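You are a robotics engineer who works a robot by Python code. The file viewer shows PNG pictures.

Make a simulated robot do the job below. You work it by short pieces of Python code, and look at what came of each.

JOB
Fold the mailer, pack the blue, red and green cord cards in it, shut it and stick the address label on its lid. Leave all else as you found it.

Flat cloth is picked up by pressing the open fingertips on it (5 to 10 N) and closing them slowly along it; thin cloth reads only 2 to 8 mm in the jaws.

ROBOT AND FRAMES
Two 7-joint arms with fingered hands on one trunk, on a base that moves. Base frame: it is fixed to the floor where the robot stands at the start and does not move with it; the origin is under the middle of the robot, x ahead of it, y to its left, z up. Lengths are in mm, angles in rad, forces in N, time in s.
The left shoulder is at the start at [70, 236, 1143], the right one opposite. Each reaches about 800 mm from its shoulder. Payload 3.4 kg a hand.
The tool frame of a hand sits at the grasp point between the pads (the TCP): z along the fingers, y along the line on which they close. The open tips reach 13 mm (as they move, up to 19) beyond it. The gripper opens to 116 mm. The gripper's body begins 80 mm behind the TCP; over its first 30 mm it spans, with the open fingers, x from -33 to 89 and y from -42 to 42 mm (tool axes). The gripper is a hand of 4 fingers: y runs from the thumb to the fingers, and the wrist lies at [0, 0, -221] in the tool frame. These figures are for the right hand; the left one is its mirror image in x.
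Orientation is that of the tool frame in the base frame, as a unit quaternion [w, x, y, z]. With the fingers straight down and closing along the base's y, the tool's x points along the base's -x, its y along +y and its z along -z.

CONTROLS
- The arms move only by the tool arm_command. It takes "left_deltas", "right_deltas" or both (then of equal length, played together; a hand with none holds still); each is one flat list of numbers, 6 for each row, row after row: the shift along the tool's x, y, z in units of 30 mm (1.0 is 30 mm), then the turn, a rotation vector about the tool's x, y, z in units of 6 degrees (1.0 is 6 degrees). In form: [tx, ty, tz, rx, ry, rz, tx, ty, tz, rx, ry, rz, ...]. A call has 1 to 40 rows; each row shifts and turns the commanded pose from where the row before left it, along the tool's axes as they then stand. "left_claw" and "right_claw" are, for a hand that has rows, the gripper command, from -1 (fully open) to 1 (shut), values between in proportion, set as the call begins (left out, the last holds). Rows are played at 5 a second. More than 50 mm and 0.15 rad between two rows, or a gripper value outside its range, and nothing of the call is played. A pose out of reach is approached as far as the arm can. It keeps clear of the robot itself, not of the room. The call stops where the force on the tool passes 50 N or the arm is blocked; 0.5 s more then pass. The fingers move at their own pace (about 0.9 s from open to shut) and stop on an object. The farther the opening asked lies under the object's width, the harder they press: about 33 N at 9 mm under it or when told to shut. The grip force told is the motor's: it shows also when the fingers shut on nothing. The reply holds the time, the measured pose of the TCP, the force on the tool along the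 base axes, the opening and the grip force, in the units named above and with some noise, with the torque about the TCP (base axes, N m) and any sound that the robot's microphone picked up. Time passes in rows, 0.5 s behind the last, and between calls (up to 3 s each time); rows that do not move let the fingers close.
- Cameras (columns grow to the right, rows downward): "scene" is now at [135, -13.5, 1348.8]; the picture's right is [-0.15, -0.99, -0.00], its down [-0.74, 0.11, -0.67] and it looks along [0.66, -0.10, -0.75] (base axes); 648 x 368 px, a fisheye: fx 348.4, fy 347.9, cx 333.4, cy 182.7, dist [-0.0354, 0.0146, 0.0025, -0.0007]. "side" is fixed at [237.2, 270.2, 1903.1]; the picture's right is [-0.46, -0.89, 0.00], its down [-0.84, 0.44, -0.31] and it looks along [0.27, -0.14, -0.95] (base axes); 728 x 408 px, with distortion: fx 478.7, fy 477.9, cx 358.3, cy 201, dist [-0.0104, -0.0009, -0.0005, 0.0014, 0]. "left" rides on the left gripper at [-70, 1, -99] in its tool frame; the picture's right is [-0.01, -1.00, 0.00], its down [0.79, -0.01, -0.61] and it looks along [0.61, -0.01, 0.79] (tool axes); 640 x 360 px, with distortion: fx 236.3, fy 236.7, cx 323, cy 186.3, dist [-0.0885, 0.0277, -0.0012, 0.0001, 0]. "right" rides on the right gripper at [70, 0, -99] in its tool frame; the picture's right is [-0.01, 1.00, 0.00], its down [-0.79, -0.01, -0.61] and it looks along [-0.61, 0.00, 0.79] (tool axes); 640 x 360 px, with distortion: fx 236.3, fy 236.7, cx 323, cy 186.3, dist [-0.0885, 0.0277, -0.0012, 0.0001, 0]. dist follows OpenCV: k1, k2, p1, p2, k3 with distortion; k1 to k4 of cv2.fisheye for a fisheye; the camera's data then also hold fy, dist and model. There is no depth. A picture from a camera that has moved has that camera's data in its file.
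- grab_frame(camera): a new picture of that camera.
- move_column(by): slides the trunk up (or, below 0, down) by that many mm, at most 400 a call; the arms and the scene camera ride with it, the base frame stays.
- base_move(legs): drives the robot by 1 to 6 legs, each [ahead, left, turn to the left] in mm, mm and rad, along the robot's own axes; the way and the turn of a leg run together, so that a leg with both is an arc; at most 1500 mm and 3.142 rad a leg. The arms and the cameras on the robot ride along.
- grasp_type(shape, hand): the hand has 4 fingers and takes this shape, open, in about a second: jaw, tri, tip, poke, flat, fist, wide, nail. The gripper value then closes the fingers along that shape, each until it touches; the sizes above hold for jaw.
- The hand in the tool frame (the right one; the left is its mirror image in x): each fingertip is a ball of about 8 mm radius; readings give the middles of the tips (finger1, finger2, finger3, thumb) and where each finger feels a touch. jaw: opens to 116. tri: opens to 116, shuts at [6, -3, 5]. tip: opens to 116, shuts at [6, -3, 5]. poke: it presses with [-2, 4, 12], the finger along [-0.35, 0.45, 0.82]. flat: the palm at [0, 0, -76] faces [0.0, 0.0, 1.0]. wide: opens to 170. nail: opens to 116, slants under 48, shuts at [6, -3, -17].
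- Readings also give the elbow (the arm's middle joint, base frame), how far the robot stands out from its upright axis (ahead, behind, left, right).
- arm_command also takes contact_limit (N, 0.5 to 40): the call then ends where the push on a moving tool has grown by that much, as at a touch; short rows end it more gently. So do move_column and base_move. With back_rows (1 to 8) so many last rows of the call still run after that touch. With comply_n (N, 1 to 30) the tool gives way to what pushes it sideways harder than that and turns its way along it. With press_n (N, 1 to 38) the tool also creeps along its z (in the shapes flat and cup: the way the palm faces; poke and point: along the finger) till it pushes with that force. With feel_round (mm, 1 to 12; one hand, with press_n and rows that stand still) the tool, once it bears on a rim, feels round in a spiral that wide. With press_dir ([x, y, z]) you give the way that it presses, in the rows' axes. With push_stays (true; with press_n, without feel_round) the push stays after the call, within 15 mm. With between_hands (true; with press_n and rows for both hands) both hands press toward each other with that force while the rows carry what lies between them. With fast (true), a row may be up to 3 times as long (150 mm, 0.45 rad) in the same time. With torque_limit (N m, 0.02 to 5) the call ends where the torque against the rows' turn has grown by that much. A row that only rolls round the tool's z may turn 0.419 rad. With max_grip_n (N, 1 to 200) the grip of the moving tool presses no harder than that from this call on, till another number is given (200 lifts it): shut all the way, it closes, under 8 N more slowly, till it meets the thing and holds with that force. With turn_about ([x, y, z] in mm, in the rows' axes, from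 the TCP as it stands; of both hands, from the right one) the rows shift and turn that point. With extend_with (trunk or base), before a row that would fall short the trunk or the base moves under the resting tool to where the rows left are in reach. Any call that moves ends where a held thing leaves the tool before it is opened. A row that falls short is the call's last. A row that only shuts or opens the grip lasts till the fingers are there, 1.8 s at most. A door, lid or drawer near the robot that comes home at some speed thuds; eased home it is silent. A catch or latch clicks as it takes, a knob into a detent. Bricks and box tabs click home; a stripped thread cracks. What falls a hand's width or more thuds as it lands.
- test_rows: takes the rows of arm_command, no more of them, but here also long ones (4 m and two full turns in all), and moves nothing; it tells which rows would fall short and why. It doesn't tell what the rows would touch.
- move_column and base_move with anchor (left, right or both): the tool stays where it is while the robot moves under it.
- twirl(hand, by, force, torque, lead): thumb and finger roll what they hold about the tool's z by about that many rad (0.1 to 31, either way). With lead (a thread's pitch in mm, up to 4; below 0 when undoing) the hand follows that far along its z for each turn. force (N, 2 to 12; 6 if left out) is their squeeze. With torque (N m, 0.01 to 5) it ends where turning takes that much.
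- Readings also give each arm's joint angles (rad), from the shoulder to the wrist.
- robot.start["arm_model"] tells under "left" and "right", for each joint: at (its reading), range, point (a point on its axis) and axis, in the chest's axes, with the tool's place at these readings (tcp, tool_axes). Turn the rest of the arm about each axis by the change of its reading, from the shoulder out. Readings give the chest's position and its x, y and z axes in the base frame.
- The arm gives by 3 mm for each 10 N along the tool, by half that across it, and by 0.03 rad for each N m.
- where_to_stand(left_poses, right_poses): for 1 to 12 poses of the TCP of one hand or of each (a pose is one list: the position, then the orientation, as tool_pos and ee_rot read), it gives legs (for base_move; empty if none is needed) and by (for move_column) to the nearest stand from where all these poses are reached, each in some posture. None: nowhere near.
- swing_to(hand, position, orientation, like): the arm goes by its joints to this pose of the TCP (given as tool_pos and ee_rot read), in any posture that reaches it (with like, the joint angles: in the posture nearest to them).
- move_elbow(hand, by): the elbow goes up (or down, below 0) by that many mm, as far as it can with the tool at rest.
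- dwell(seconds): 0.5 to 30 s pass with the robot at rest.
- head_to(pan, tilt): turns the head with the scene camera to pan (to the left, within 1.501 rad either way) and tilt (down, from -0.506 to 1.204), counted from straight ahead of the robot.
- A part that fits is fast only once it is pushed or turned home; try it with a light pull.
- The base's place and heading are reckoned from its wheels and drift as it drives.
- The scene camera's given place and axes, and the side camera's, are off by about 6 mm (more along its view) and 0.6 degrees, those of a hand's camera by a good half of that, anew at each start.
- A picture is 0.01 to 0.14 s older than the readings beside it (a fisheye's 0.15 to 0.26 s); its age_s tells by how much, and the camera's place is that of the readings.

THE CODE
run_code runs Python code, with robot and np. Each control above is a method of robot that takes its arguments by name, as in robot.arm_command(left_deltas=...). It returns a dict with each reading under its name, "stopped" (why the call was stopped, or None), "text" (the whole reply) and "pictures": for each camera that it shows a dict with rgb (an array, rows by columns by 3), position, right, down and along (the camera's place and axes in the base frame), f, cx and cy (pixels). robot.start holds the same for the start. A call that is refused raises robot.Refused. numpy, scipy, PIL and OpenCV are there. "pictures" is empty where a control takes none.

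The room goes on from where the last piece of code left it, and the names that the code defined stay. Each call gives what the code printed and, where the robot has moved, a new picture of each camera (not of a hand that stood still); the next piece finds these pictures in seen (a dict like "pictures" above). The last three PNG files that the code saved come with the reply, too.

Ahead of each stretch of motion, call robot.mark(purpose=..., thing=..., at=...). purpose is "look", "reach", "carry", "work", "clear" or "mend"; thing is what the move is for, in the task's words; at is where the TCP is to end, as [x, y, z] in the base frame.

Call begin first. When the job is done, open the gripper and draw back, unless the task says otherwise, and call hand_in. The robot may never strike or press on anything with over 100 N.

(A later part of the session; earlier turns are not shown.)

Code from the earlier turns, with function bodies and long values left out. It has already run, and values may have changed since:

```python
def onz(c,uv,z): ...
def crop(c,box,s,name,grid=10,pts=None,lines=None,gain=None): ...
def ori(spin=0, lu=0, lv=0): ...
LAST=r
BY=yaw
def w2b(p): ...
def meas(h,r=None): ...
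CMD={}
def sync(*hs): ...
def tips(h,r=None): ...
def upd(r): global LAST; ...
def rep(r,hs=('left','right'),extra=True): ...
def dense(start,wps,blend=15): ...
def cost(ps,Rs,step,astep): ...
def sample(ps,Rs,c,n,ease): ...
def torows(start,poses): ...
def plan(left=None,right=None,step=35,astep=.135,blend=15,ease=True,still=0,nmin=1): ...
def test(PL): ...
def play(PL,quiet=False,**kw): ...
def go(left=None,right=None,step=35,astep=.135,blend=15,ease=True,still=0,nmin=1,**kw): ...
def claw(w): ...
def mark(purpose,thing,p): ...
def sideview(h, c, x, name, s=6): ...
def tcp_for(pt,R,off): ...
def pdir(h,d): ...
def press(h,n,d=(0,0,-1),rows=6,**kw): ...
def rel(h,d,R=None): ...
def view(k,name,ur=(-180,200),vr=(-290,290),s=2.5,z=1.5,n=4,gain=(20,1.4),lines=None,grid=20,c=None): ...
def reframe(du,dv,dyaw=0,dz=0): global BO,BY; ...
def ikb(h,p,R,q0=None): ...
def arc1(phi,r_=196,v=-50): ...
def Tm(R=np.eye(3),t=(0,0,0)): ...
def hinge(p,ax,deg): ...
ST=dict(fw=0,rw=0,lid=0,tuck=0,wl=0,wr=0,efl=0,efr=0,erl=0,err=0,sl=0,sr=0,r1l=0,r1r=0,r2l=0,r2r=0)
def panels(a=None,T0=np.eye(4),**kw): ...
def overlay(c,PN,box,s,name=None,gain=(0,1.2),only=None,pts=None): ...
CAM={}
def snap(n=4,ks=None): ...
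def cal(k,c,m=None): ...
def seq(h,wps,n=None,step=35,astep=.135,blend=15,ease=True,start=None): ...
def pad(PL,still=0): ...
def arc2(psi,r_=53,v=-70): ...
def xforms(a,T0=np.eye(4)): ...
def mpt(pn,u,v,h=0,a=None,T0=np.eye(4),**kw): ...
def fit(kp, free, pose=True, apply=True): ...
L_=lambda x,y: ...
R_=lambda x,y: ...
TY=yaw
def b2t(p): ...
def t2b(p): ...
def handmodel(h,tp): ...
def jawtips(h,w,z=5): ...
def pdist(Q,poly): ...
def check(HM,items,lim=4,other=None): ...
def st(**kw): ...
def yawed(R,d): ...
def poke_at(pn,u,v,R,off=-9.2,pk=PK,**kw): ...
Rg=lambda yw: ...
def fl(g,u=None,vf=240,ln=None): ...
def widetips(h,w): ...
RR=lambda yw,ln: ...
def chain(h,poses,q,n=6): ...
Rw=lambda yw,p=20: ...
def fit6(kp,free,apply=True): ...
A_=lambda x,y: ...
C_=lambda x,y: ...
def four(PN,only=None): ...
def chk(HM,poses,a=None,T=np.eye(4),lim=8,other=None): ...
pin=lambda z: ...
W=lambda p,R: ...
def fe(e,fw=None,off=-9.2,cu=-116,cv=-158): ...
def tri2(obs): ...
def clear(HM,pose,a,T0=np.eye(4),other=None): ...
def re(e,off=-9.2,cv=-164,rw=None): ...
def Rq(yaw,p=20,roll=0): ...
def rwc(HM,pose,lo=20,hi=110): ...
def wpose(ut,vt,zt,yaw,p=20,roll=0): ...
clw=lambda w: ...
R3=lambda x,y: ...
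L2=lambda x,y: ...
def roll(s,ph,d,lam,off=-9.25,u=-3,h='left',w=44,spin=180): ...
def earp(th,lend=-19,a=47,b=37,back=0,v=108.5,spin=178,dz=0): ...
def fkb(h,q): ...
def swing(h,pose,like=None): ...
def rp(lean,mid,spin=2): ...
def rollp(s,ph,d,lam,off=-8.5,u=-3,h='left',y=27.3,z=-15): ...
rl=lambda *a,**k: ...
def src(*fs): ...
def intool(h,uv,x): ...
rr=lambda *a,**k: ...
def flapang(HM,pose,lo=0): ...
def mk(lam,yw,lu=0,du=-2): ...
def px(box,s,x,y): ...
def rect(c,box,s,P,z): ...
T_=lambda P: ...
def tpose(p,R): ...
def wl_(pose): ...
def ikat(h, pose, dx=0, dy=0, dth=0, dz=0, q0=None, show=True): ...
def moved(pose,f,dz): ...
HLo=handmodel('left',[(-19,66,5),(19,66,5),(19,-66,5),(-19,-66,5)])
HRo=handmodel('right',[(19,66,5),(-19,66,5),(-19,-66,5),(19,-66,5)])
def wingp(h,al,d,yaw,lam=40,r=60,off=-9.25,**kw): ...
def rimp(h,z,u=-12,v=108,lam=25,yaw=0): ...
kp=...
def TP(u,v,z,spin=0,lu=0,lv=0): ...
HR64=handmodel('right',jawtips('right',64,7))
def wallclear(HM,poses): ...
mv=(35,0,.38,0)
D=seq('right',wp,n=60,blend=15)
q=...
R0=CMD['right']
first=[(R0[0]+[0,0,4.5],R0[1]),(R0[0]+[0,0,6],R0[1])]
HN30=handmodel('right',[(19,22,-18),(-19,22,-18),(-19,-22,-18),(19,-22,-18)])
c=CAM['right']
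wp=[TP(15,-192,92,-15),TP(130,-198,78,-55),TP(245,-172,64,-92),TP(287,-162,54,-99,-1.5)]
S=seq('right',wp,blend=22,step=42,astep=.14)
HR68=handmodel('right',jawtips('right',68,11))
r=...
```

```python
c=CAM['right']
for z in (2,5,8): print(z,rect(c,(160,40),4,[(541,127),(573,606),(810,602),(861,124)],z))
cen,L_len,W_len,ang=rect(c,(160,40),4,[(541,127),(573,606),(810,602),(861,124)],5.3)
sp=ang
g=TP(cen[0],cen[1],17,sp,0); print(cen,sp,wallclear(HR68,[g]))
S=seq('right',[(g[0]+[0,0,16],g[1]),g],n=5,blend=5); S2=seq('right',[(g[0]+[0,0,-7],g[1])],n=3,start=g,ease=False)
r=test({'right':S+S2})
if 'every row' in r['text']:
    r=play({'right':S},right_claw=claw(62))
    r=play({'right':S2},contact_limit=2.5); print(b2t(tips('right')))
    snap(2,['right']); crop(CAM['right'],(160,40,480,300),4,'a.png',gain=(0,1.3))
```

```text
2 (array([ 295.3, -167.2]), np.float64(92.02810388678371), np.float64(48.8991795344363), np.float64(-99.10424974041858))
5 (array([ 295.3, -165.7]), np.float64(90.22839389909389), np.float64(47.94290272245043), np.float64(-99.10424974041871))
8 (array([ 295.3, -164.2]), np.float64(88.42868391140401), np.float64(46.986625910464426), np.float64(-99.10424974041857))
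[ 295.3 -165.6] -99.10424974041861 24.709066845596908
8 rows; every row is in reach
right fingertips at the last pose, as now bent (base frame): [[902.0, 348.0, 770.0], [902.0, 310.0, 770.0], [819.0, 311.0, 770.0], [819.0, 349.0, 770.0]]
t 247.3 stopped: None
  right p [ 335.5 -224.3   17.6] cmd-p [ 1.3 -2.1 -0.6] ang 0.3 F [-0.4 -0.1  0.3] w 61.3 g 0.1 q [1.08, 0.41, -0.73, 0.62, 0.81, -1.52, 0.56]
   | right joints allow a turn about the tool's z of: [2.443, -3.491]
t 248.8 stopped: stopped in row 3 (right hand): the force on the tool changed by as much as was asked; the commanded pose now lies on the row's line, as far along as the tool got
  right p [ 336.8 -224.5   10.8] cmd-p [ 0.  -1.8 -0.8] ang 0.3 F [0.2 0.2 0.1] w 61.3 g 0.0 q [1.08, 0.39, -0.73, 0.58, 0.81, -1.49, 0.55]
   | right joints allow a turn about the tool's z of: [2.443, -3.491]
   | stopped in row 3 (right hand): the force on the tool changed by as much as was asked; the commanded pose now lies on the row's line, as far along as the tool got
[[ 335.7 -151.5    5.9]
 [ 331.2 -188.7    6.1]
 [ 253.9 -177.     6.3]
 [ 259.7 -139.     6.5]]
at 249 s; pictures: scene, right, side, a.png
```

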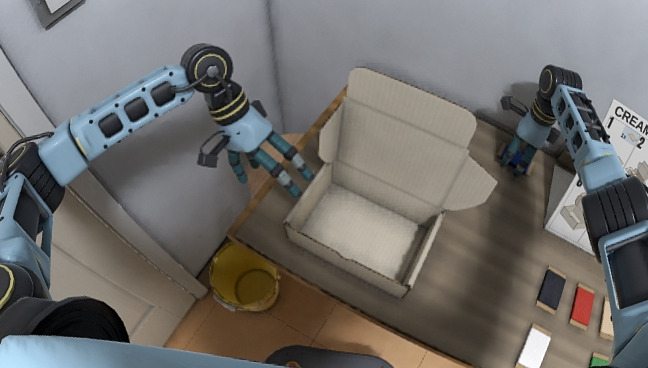

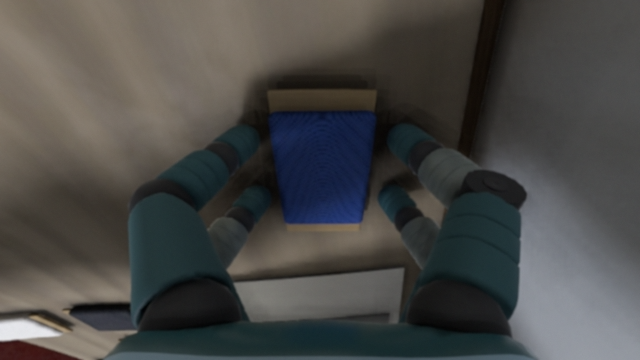

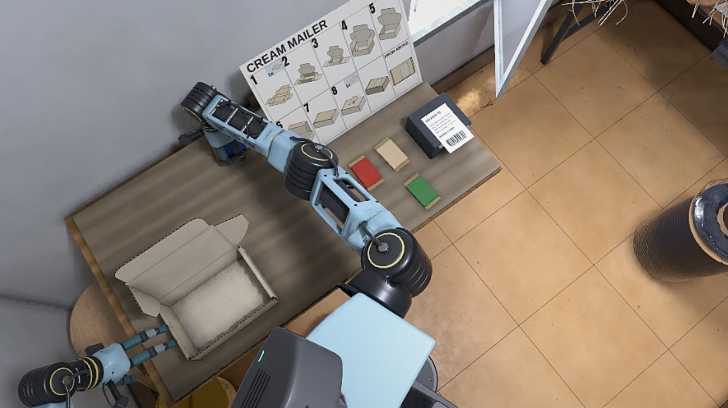

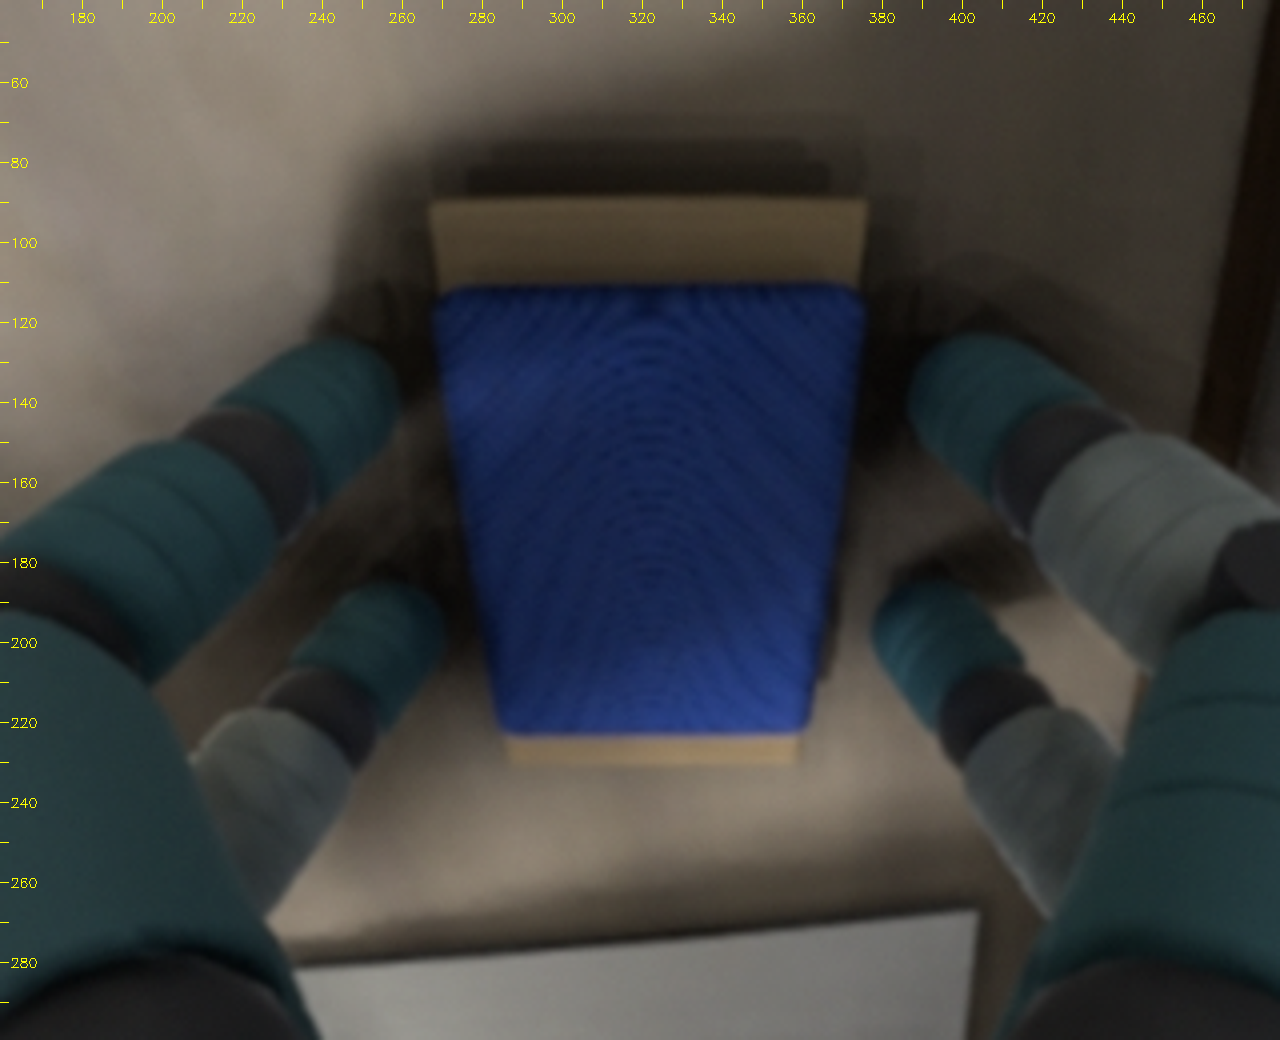

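```python
r=play({'right':[CMD['right']]},right_claw=1,max_grip_n=12); print(np.array(LAST['right_fingertips']))
if 40<LAST['right_width']<54:
    g=CMD['right']
    wp=[(g[0]+[-2,0,28],g[1]),TP(245,-172,68,-92),TP(130,-198,86,-55),TP(8,-192,102,-15),TP(-42,-120,108,0),((-2,-40,108),ori(0)),((-2,0,84),ori(0)),((-2,0,24),ori(0))]
    S=seq('right',wp,blend=20,step=42,astep=.14); HR48=handmodel('right',jawtips('right',48,5)); chk(HR48,S[3:],lim=25,other=(HLo,meas('left')))
    r=test({'right':S})
    if 'every row' in r['text']:
        mark('carry','blue cord card',(-2,0,15))
        r=play({'right':S}); snap(2,['right']); overlay(CAM['right'],panels(),(0,0,640,360),2,'a.png')
```

```text
t 249.8 stopped: None
  right p [ 337.2 -225.3   12.5] cmd-p [-0.4  0.8 -1.7] ang 0.2 F [1.5 0.6 1.6] w 46.7 g 8.7 q [1.08, 0.39, -0.73, 0.58, 0.81, -1.5, 0.55]
   | left_mean force: [0.24, 0.15, -0.15]
   | right_mean force: [-0.5, -0.09, 0.4]
   | right_touch: [[19.9, 25.8, 5.7], [-18.1, 25.4, 5.0], [-19.5, -25.1, 5.5], [17.6, -31.4, 10.7]]
   | right joints allow a turn about the tool's z of: [2.443, -3.491]
[[ 19.2  31.6   5.4]
 [-19.2  32.6   5. ]
 [-19.6 -31.9   4.9]
 [ 17.8 -31.7   5.2]]
  f0t-base 9@17; f1t-base 9@17; f2t-base 9@17; f3t-base 9@17; f0t-table 11@17; f1t-table 11@17; f2t-table 11@17; f3t-table 11@17; f1p-wr 20@9; f1m-wr 22@9; f2t-r1r 23@13; f3t-r1r 23@13; pod-lid 23@17; f2t-sr 23@13; f3t-sr 23@13; f2t-r2r 23@13; f3t-r2r 23@13; f0m-base 24@17; f1m-base 24@17; f2m-base 24@17; f3m-base 24@17
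21 rows; every row is in reach
right fingertips at the last pose, as now bent (base frame): [[470.0, 533.0, 786.0], [508.0, 538.0, 785.0], [517.0, 475.0, 785.0], [479.0, 469.0, 785.0]]
t 255.3 stopped: None
  right p [-1.2  3.1 27.2] cmd-p [-0.8 -3.1 -3.2] ang 0.4 F [-0.6 -0.  -0.2] w 45.1 g 11.9 q [1.03, 0.34, -1.43, 1.78, 1.07, -1.61, 0.2]
   | right_touch: [[18.6, 26.1, 3.8], [-18.5, 25.2, 4.5], [-19.4, -25.2, 5.5], [18.8, -24.3, 3.6]]
   | right joints allow a turn about the tool's z of: [3.142, -3.316]
at 255 s; pictures: scene, right, side, a.png
```

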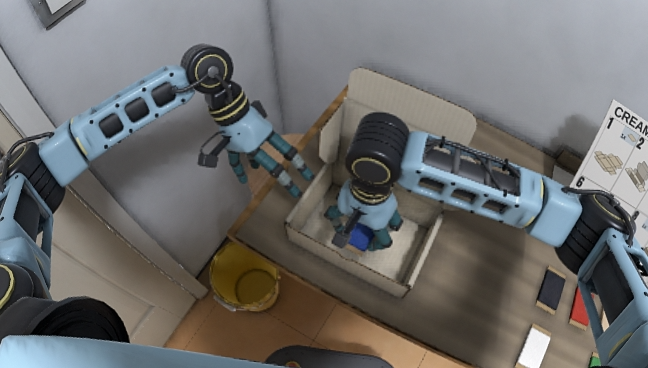

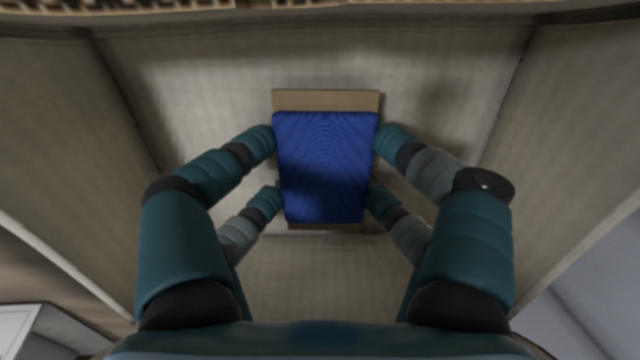

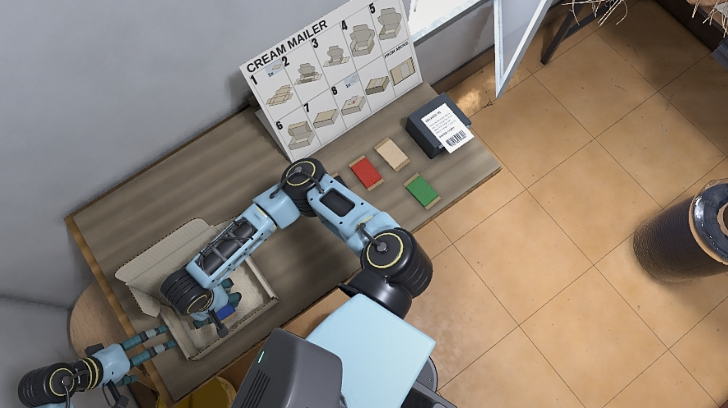

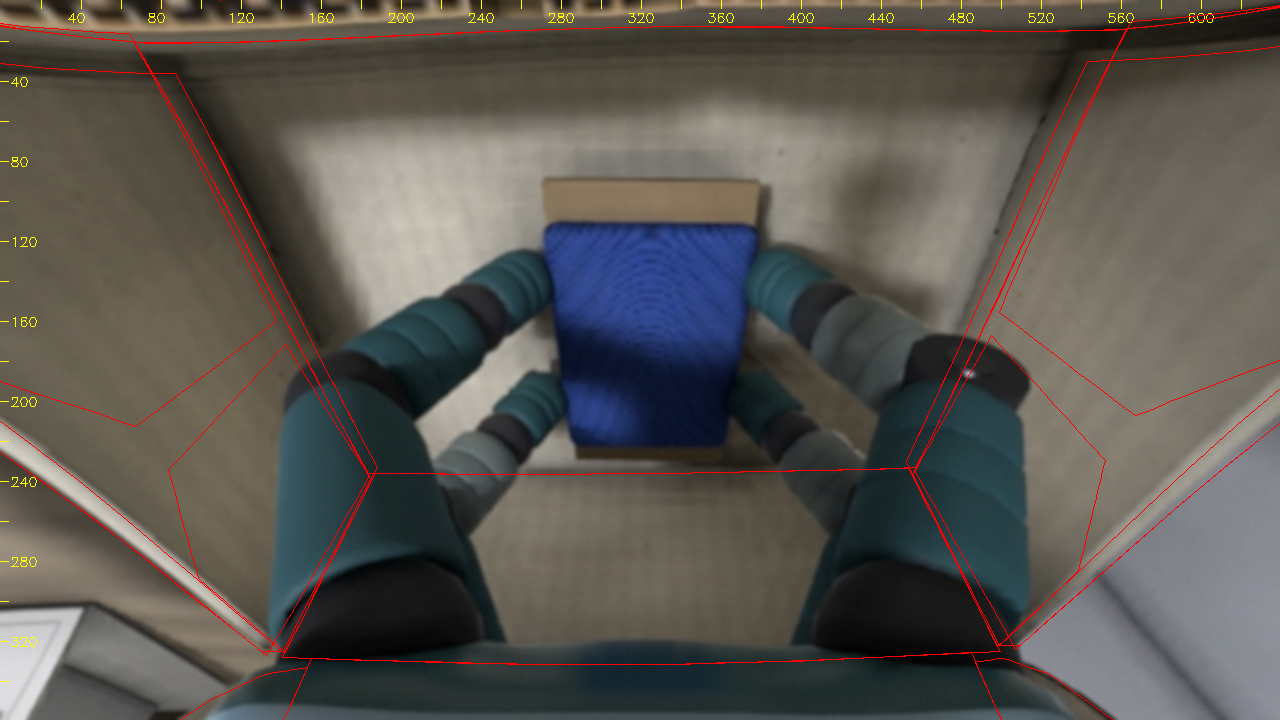

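```python
S=seq('right',[rel('right',(4,1,-7)),rel('right',(4,1,-16))],n=4,ease=False,blend=2)
r=play({'right':S},contact_limit=2.5); zs=meas('right')[0][2]; print('set down at',zs)
if r['stopped']:
    p=CMD['right']; S=[p,p]+seq('right',[(p[0]+[0,0,30],p[1]),((-4,-8,104),p[1])],step=36)
    mark('clear','blue cord card',S[-1][0])
    r=play({'right':S},right_claw=claw(64))
    snap(2,['right']); overlay(CAM['right'],panels(),(0,0,640,360),2,'a.png')
    mark('reach','red cord card',TP(28,-405,13)[0])
    r=upd(robot.base_move(legs=[[-62,0,-0.38]],anchor='left')); sync('left','right'); rep(r); print(r['robot x, y, heading'],b2t(CMD['right'][0]))
```

```text
t 256.8 stopped: stopped in row 4 (right hand): the force on the tool changed by as much as was asked; the commanded pose now lies on the row's line, as far along as the tool got
  right p [ 3.3  1.9 14.5] cmd-p [-1.3 -0.9 -6.5] ang 0.4 F [0.3 1.2 0.1] w 45.1 g 12.0 q [1.02, 0.35, -1.44, 1.76, 1.05, -1.59, 0.18]
   | right_touch: [[18.9, 25.6, 4.3], [-18.8, 24.7, 3.6], [-19.0, -24.1, 4.4], [19.3, -24.1, 4.2]]
   | right joints allow a turn about the tool's z of: [3.316, -3.316]
   | stopped in row 4 (right hand): the force on the tool changed by as much as was asked; the commanded pose now lies on the row's line, as far along as the tool got
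set down at 14.499999999999998
t 259.2 stopped: None
  right p [ -3.7  -9.4 104.3] cmd-p [-0.3  1.4 -0.3] ang 0.0 F [0.6 0.2 0.4] w 63.2 g 0.1 q [1.12, 0.38, -1.31, 1.92, 1.2, -1.78, 0.26]
   | right joints allow a turn about the tool's z of: [2.793, -3.316]
t 262.8 stopped: None
  left p [-12.3 170.5  76.1] cmd-p [0. 0. 0.] ang 0.0 F [-0.  -0.1  0.1] w 116.1 g 0.2 q [0.78, 1.44, -1.04, 1.87, -1.32, 1.22, 1.88]
  right p [ -43.4 -161.   105.3] cmd-p [0. 0. 0.] ang 0.0 F [-0.2 -0.1 -1. ] w 63.2 g 0.0 q [1.12, 0.37, -1.31, 1.92, 1.2, -1.78, 0.26]
[99.3, 300.3, 0.139] [ -84.9 -100.2  105.3]
at 263 s; pictures: scene, right, side, a.png
```

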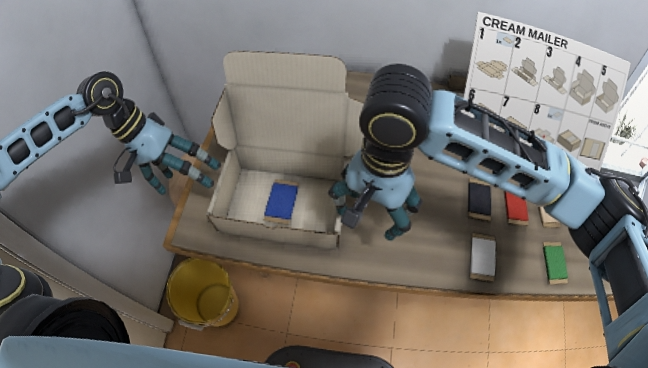

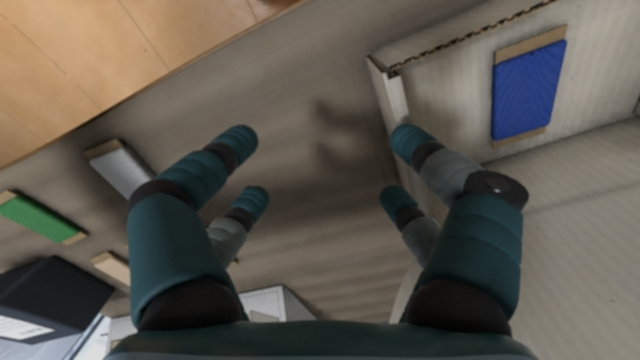

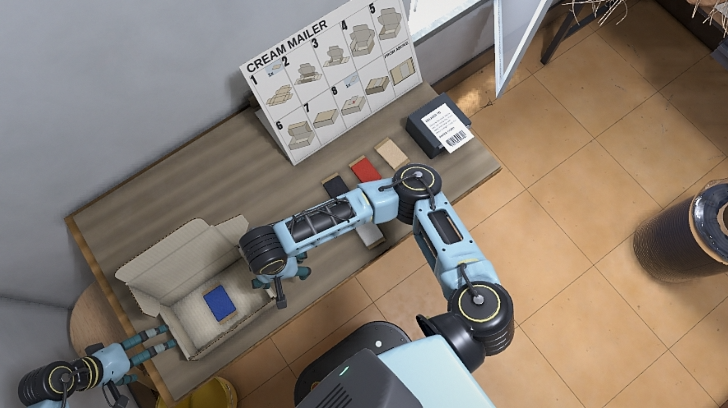

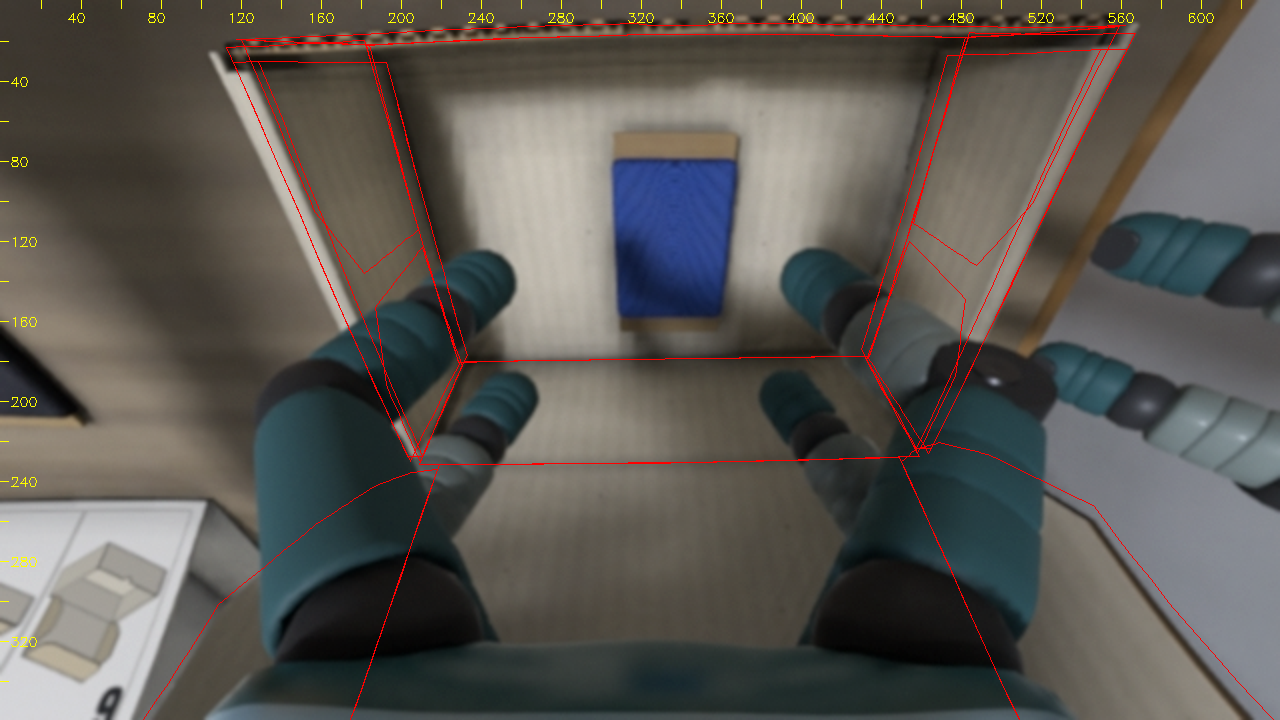

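```python
wp=[TP(-45,-210,98,-14),TP(15,-360,74,-3),TP(28,-404,52,0.3)]
S=seq('right',wp,blend=25,step=44,astep=.14); chk(HR68,S,lim=25)
r=test({'right':S})
if 'every row' in r['text']:
    r=play({'right':S}); print(b2t(tips('right')))
    snap(2,['right']); crop(CAM['right'],(160,40,480,300),4,'a.png',gain=(0,1.2))
```

```text
f0t-sr 23@0; f0t-r1r 23@0
9 rows; every row is in reach
right fingertips at the last pose, as now bent (base frame): [[607.0, 89.0, 810.0], [644.0, 95.0, 810.0], [656.0, 16.0, 810.0], [619.0, 10.0, 811.0]]
t 265.2 stopped: None
  right p [  71.4 -465.6   50.9] cmd-p [-1.9  0.8  1.1] ang 0.0 F [-0.2 -0.2  0.8] w 63.2 g 0.1 q [1.05, 1.02, -1.22, 1.61, 1.3, -1.48, -1.02]
   | right joints allow a turn about the tool's z of: [4.014, -1.92]
[[  11.4 -365.4   45.7]
 [  48.7 -364.7   45.8]
 [  49.5 -444.5   45. ]
 [  11.5 -444.6   47. ]]
at 265 s; pictures: scene, right, side, a.png
```

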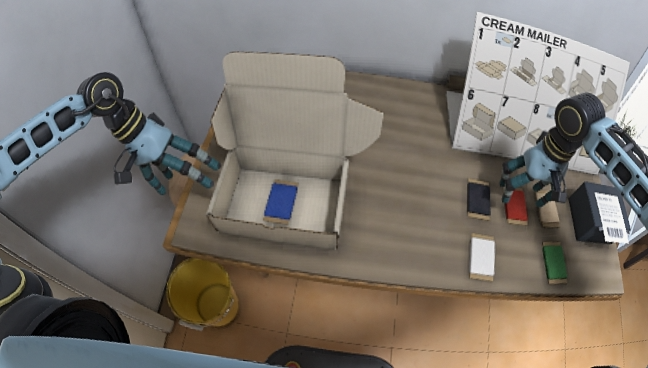

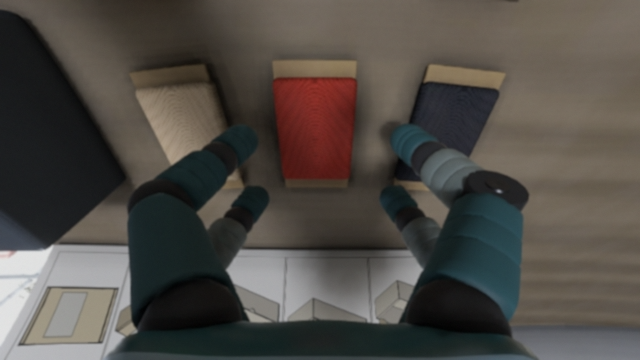

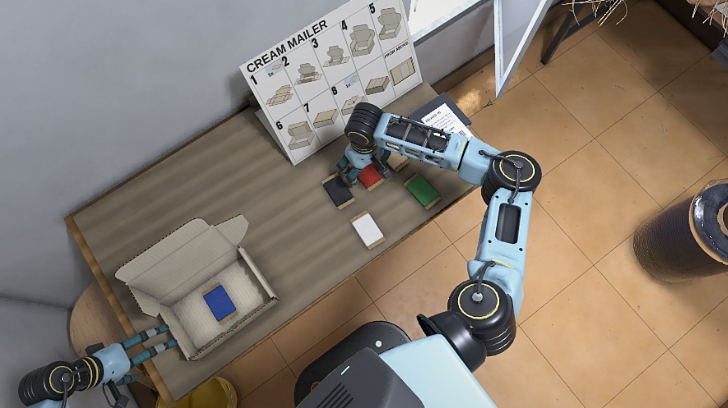

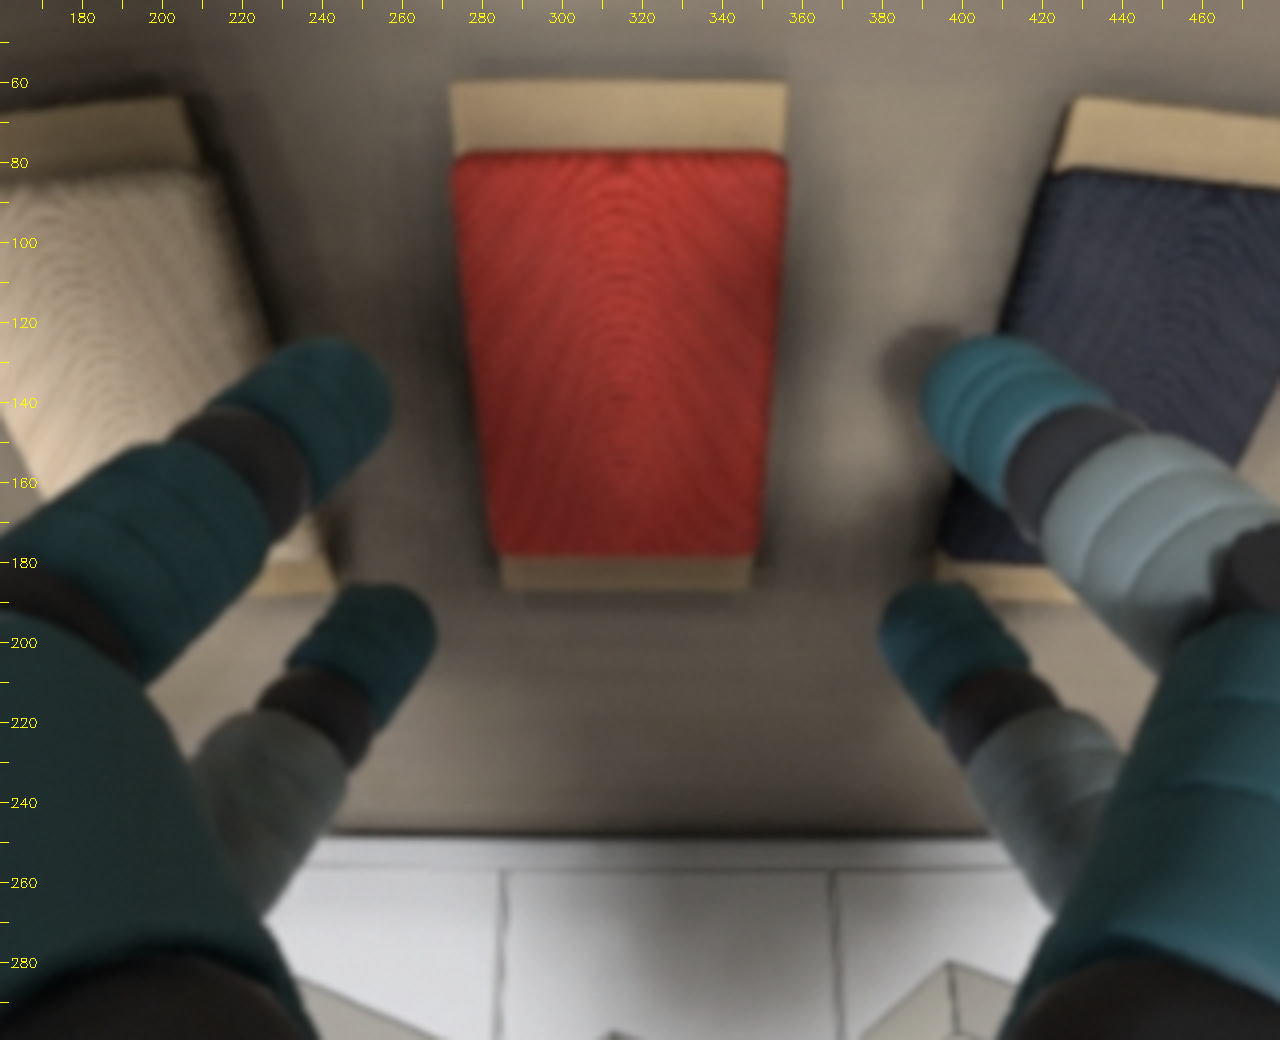

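```python
def pick_card(name,corners,zg=12.8):
    c=CAM['right']; cen,Ll,Wl,ang=rect(c,(160,40),4,corners,5.3); print(name,cen,Ll,Wl,ang)
    g=TP(cen[0],cen[1],zg,ang,0); off=CMD['right'][0]-meas('right')[0]; off[2]=0; g=(g[0]+0.5*off,g[1])
    S=seq('right',[(g[0]+[0,0,20],g[1]),g],n=5,blend=5)
    r=play({'right':S},right_claw=claw(62)); print(b2t(tips('right')))
    r=play({'right':[CMD['right']]},right_claw=1,max_grip_n=12)
    return 40<LAST['right_width']<54
def set_card(z0):
    S=seq('right',[rel('right',(0,0,-13))],n=3,ease=False)
    r=play({'right':S},contact_limit=2.5); print('set down at',meas('right')[0]); return r
ok=pick_card('red',[(450,84),(502,590),(750,589),(787,82)])
if ok:
    g=CMD['right']
    wp=[(g[0]+[0,0,36],g[1]),TP(5,-300,88,0),TP(-40,-130,108,0),((0,-40,110),ori(0)),((3,1,90),ori(0)),((3,1,30),ori(0))]
    S=seq('right',wp,blend=20,step=44,astep=.14); chk(HR48,S[2:],lim=20,other=(HLo,meas('left')))
    r=test({'right':S})
    if 'every row' in r['text']:
        mark('carry','red cord card',(3,1,24))
        r=play({'right':S}); r=set_card(24); snap(2,['right']); overlay(CAM['right'],panels(),(0,0,640,360),2,'a.png')
```

```text
red [  26.6 -409.4] 90.29162905123702 48.29482334659434 -0.44593197748478974
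t 266.7 stopped: None
  right p [  68.2 -471.1   13.4] cmd-p [-1.   1.3 -0.6] ang 0.3 F [0.5 0.3 0.1] w 61.7 g 0.1 q [0.99, 1.0, -1.24, 1.56, 1.26, -1.4, -1.04]
   | right joints allow a turn about the tool's z of: [4.014, -1.92]
[[   7.7 -370.8    8.2]
 [  46.9 -372.1    8.8]
 [  45.1 -449.1    8. ]
 [   7.5 -448.7    9. ]]
t 268.2 stopped: None
  right p [  68.2 -470.9   13.1] cmd-p [-1.   1.1 -0.3] ang 0.3 F [ 0.3  0.5 -0.7] w 44.7 g 12.5 q [0.99, 1.0, -1.24, 1.56, 1.26, -1.4, -1.04]
   | left_mean force: [-0.16, 0.08, 0.1]
   | right_mean force: [-0.1, -0.07, -0.04]
   | right_touch: [[19.2, 26.0, 4.9], [-19.6, 24.7, 5.3], [-18.5, -24.5, 5.5], [18.9, -24.3, 4.2]]
   | right joints allow a turn about the tool's z of: [4.014, -1.92]
  f0t-base 15@12; f1t-base 15@12; f2t-base 15@12; f3t-base 15@12; f0t-table 17@12; f1t-table 17@12; f2t-table 17@12; f3t-table 17@12; pod-lid 19@12
15 rows; every row is in reach
right fingertips at the last pose, as now bent (base frame): [[474.0, 532.0, 788.0], [512.0, 537.0, 788.0], [520.0, 477.0, 788.0], [483.0, 471.0, 789.0]]
t 272.0 stopped: None
  right p [ 1.1  2.1 27. ] cmd-p [ 1.9 -1.1  3. ] ang 0.4 F [ 0.7 -0.2 -0.3] w 44.9 g 11.9 q [1.14, -0.27, -1.47, 1.01, 1.1, -1.52, -0.31]
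   | right_touch: [[18.8, 26.4, 4.8], [-19.3, 24.9, 5.5], [-18.7, -25.0, 6.2], [18.9, -23.4, 4.1]]
   | right joints allow a turn about the tool's z of: [2.618, -2.618]
t 273.1 stopped: stopped in row 3 (right hand): the force on the tool changed by as much as was asked; the commanded pose now lies on the row's line, as far along as the tool got
  right p [ 2.4  2.2 26. ] cmd-p [ 0.6 -1.2 -9. ] ang 0.3 F [ 0.2  0.1 -0.3] w 44.9 g 11.7 q [1.14, -0.28, -1.47, 1.0, 1.1, -1.52, -0.32]
   | right_touch: [[18.0, 25.3, 5.1], [-18.8, 25.7, 4.6], [-19.1, -25.1, 4.5], [18.6, -24.2, 4.3]]
   | right joints allow a turn about the tool's z of: [2.618, -2.618]
   | stopped in row 3 (right hand): the force on the tool changed by as much as was asked; the commanded pose now lies on the row's line, as far along as the tool got
set down at [ 2.4  2.2 26. ]
at 273 s; pictures: scene, right, side, a.png
```

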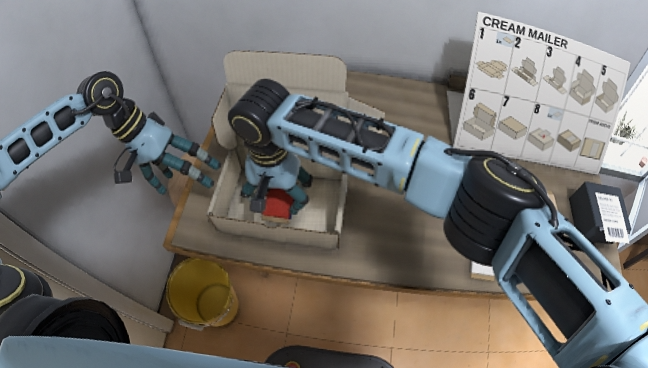

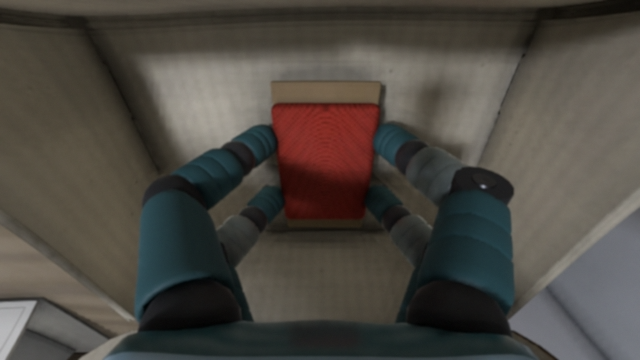

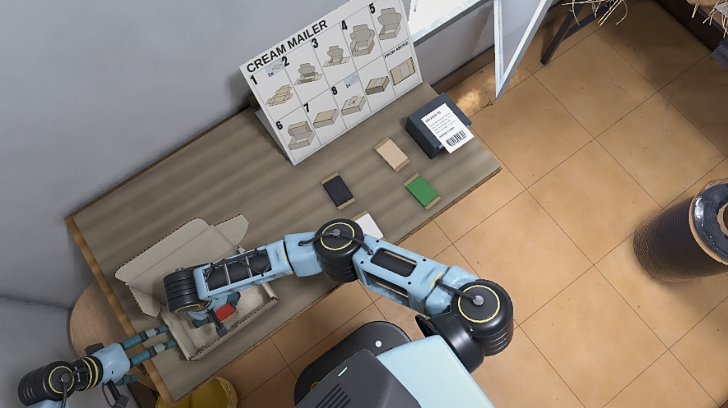

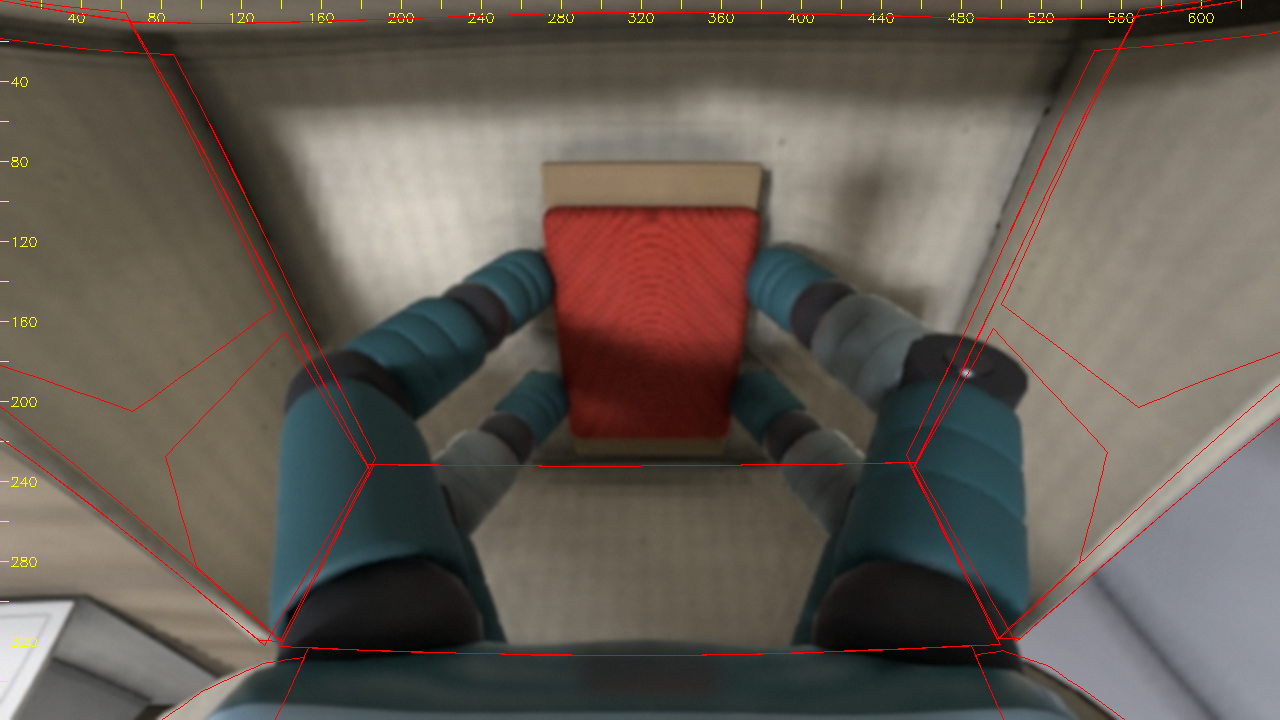

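```python
p=CMD['right']
wp=[(p[0]+[0,0,30],p[1]),((-2,-12,104),ori(0)),TP(-50,-120,108,0),TP(-80,-380,84,3),TP(-95,-493,52,3.5)]
S=[p,p]+seq('right',wp,blend=22,step=44,astep=.14); chk(HR68,S[4:],lim=20)
r=test({'right':S})
if 'every row' in r['text']:
    mark('reach','green cord card',TP(-95,-493,13)[0])
    r=play({'right':S},right_claw=claw(64))
    snap(3,['right','scene','side']); LABPIC=dict(CAM); crop(CAM['right'],(160,40,480,300),4,'a.png',gain=(0,1.2)); crop(CAM['right'],(0,100,240,360),4,'b.png',gain=(0,1.2))
```

```text
f2t-sr 18@1; f2t-r1r 18@1; f3t-sr 18@1; f3t-r1r 18@1
18 rows; every row is in reach
right fingertips at the last pose, as now bent (base frame): [[496.0, -28.0, 812.0], [533.0, -20.0, 812.0], [546.0, -80.0, 812.0], [508.0, -87.0, 813.0]]
t 278.9 stopped: None
  right p [ -55.8 -555.8   53.1] cmd-p [ 2.3  2.  -1.1] ang 0.3 F [0.5 0.  0. ] w 63.5 g 0.0 q [0.86, 1.58, -1.2, 2.01, 1.42, -1.26, -1.17]
   | right joints allow a turn about the tool's z of: [4.189, -1.745]
at 279 s; pictures: scene, right, side, a.png, b.png
```

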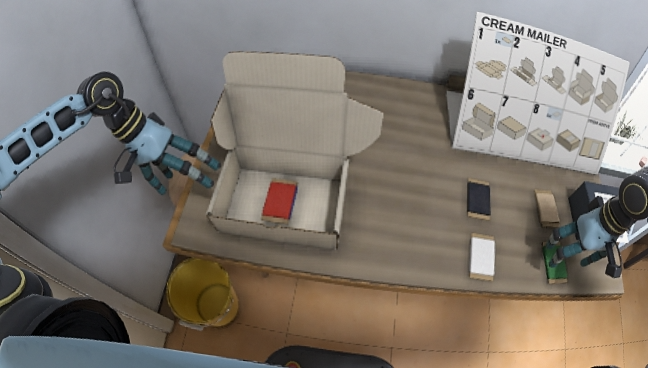

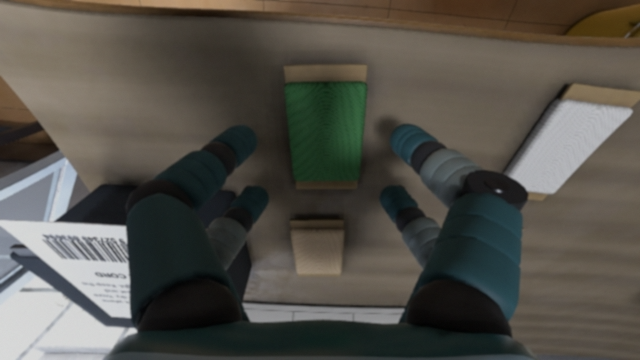

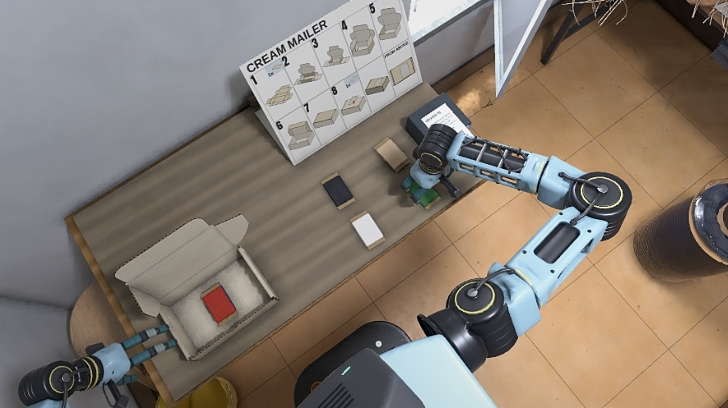

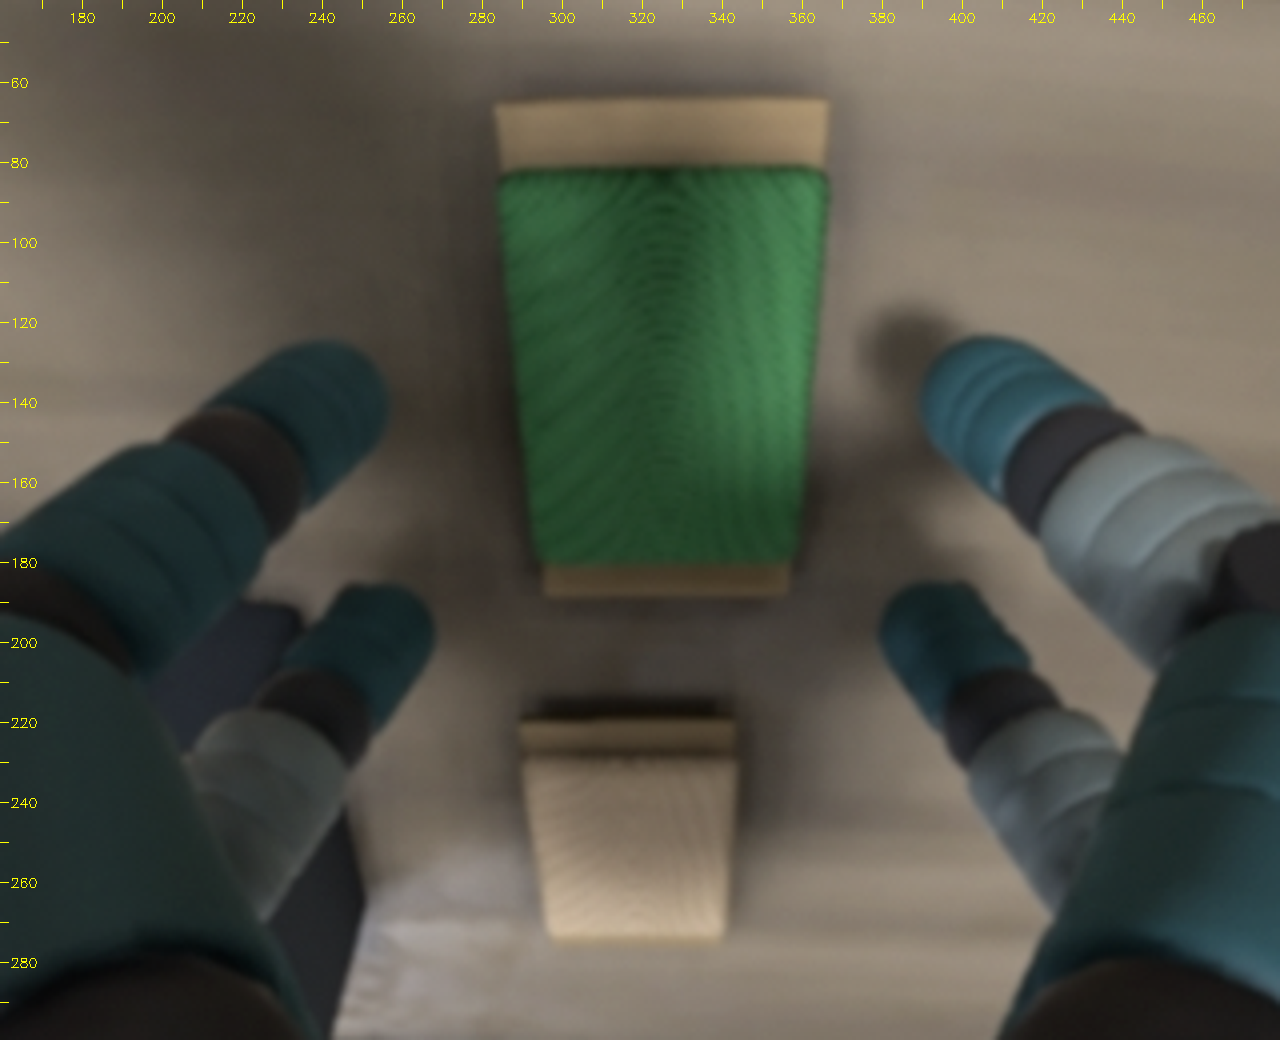

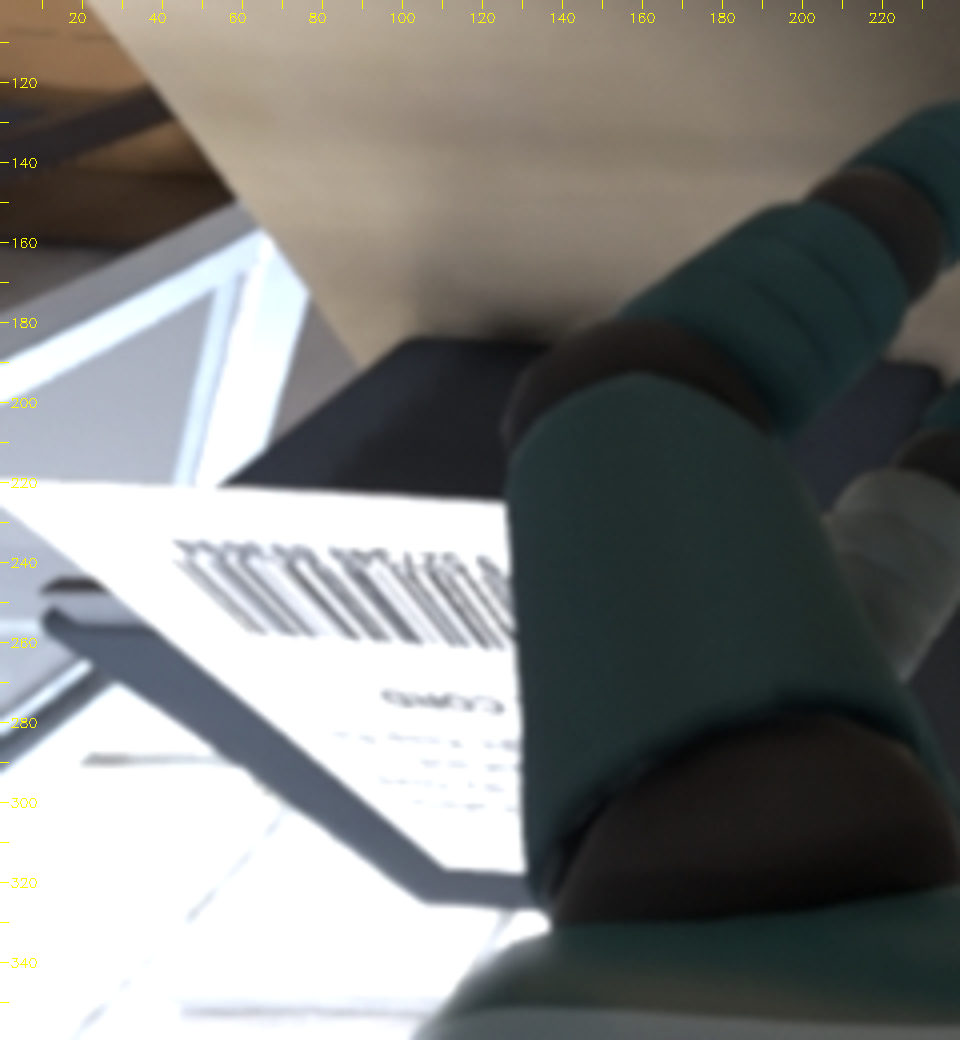

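```python
ok=pick_card('green',[(495,105),(545,598),(789,596),(829,99)])
snap(3,['right']); LABPIC2=CAM['right']; crop(CAM['right'],(0,150,240,360),5,'b.png',gain=(0,1.0))
if ok:
    g=CMD['right']
    wp=[(g[0]+[0,0,36],g[1]),TP(-80,-380,88,3),TP(-50,-135,110,0),((0,-40,112),ori(0)),((4,2,94),ori(0)),((4,2,43),ori(0))]
    S=seq('right',wp,blend=20,step=44,astep=.14); chk(HR48,S[2:],lim=20,other=(HLo,meas('left')))
    r=test({'right':S})
    if 'every row' in r['text']:
        mark('carry','green cord card',(4,2,37))
        r=play({'right':S}); r=set_card(37); snap(2,['right']); overlay(CAM['right'],panels(),(0,0,640,360),2,'a.png')
```

```text
green [ -95.8 -491.2] 89.54415972395708 47.965852247199166 3.863168949444129
t 280.3 stopped: None
  right p [ -55.4 -553.4   13.5] cmd-p [ 2.3  2.4 -0.7] ang 0.5 F [ 0.8 -0.5  0.1] w 62.9 g 0.1 q [0.8, 1.52, -1.25, 1.96, 1.35, -1.18, -1.16]
   | right joints allow a turn about the tool's z of: [4.014, -1.745]
[[-118.6 -455.4    8.1]
 [ -80.1 -452.5    7.8]
 [ -75.6 -530.6    8.1]
 [-113.6 -532.3    8.4]]
t 281.7 stopped: None
  right p [ -55.8 -553.1   13.5] cmd-p [ 2.6  2.2 -0.7] ang 0.5 F [-0.2  1.2  0.6] w 44.7 g 12.0 q [0.8, 1.52, -1.25, 1.96, 1.35, -1.17, -1.16]
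   | left_mean force: [-0.11, -0.07, -0.08]
   | right_mean force: [-0.12, -0.16, 0.17]
   | right_touch: [[19.4, 25.6, 5.2], [-19.3, 24.4, 4.8], [-19.3, -24.6, 4.4], [19.3, -24.0, 3.6]]
   | right joints allow a turn about the tool's z of: [4.014, -1.745]
  pod-lid 19@13
16 rows; every row is in reach
right fingertips at the last pose, as now bent (base frame): [[476.0, 532.0, 802.0], [513.0, 537.0, 802.0], [522.0, 477.0, 803.0], [484.0, 473.0, 803.0]]
t 286.1 stopped: None
  right p [ 5.  -1.8 42.5] cmd-p [-1.   3.8  0.5] ang 0.2 F [-0.3 -0.1 -0.3] w 44.3 g 12.0 q [1.15, -0.26, -1.43, 1.04, 1.1, -1.57, -0.3]
   | right_touch: [[19.1, 25.8, 4.3], [-18.7, 25.1, 4.6], [-18.6, -24.1, 3.9], [19.1, -24.4, 4.9]]
   | right joints allow a turn about the tool's z of: [2.967, -2.618]
t 287.3 stopped: stopped in row 3 (right hand): the force on the tool changed by as much as was asked; the commanded pose now lies on the row's line, as far along as the tool got
  right p [ 3.7 -1.  38.6] cmd-p [ 0.3  3.  -8.6] ang 0.2 F [-0.2  0.9 -1. ] w 44.6 g 12.2 q [1.14, -0.26, -1.43, 1.03, 1.09, -1.56, -0.31]
   | right_touch: [[19.6, 26.1, 3.6], [-19.3, 25.8, 4.1], [-18.7, -24.6, 4.8], [19.4, -23.8, 4.7]]
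   | right joints allow a turn about the tool's z of: [2.618, -2.618]
   | stopped in row 3 (right hand): the force on the tool changed by as much as was asked; the commanded pose now lies on the row's line, as far along as the tool got
set down at [ 3.7 -1.  38.6]
at 287 s; pictures: scene, right, side, b.png, a.png
```

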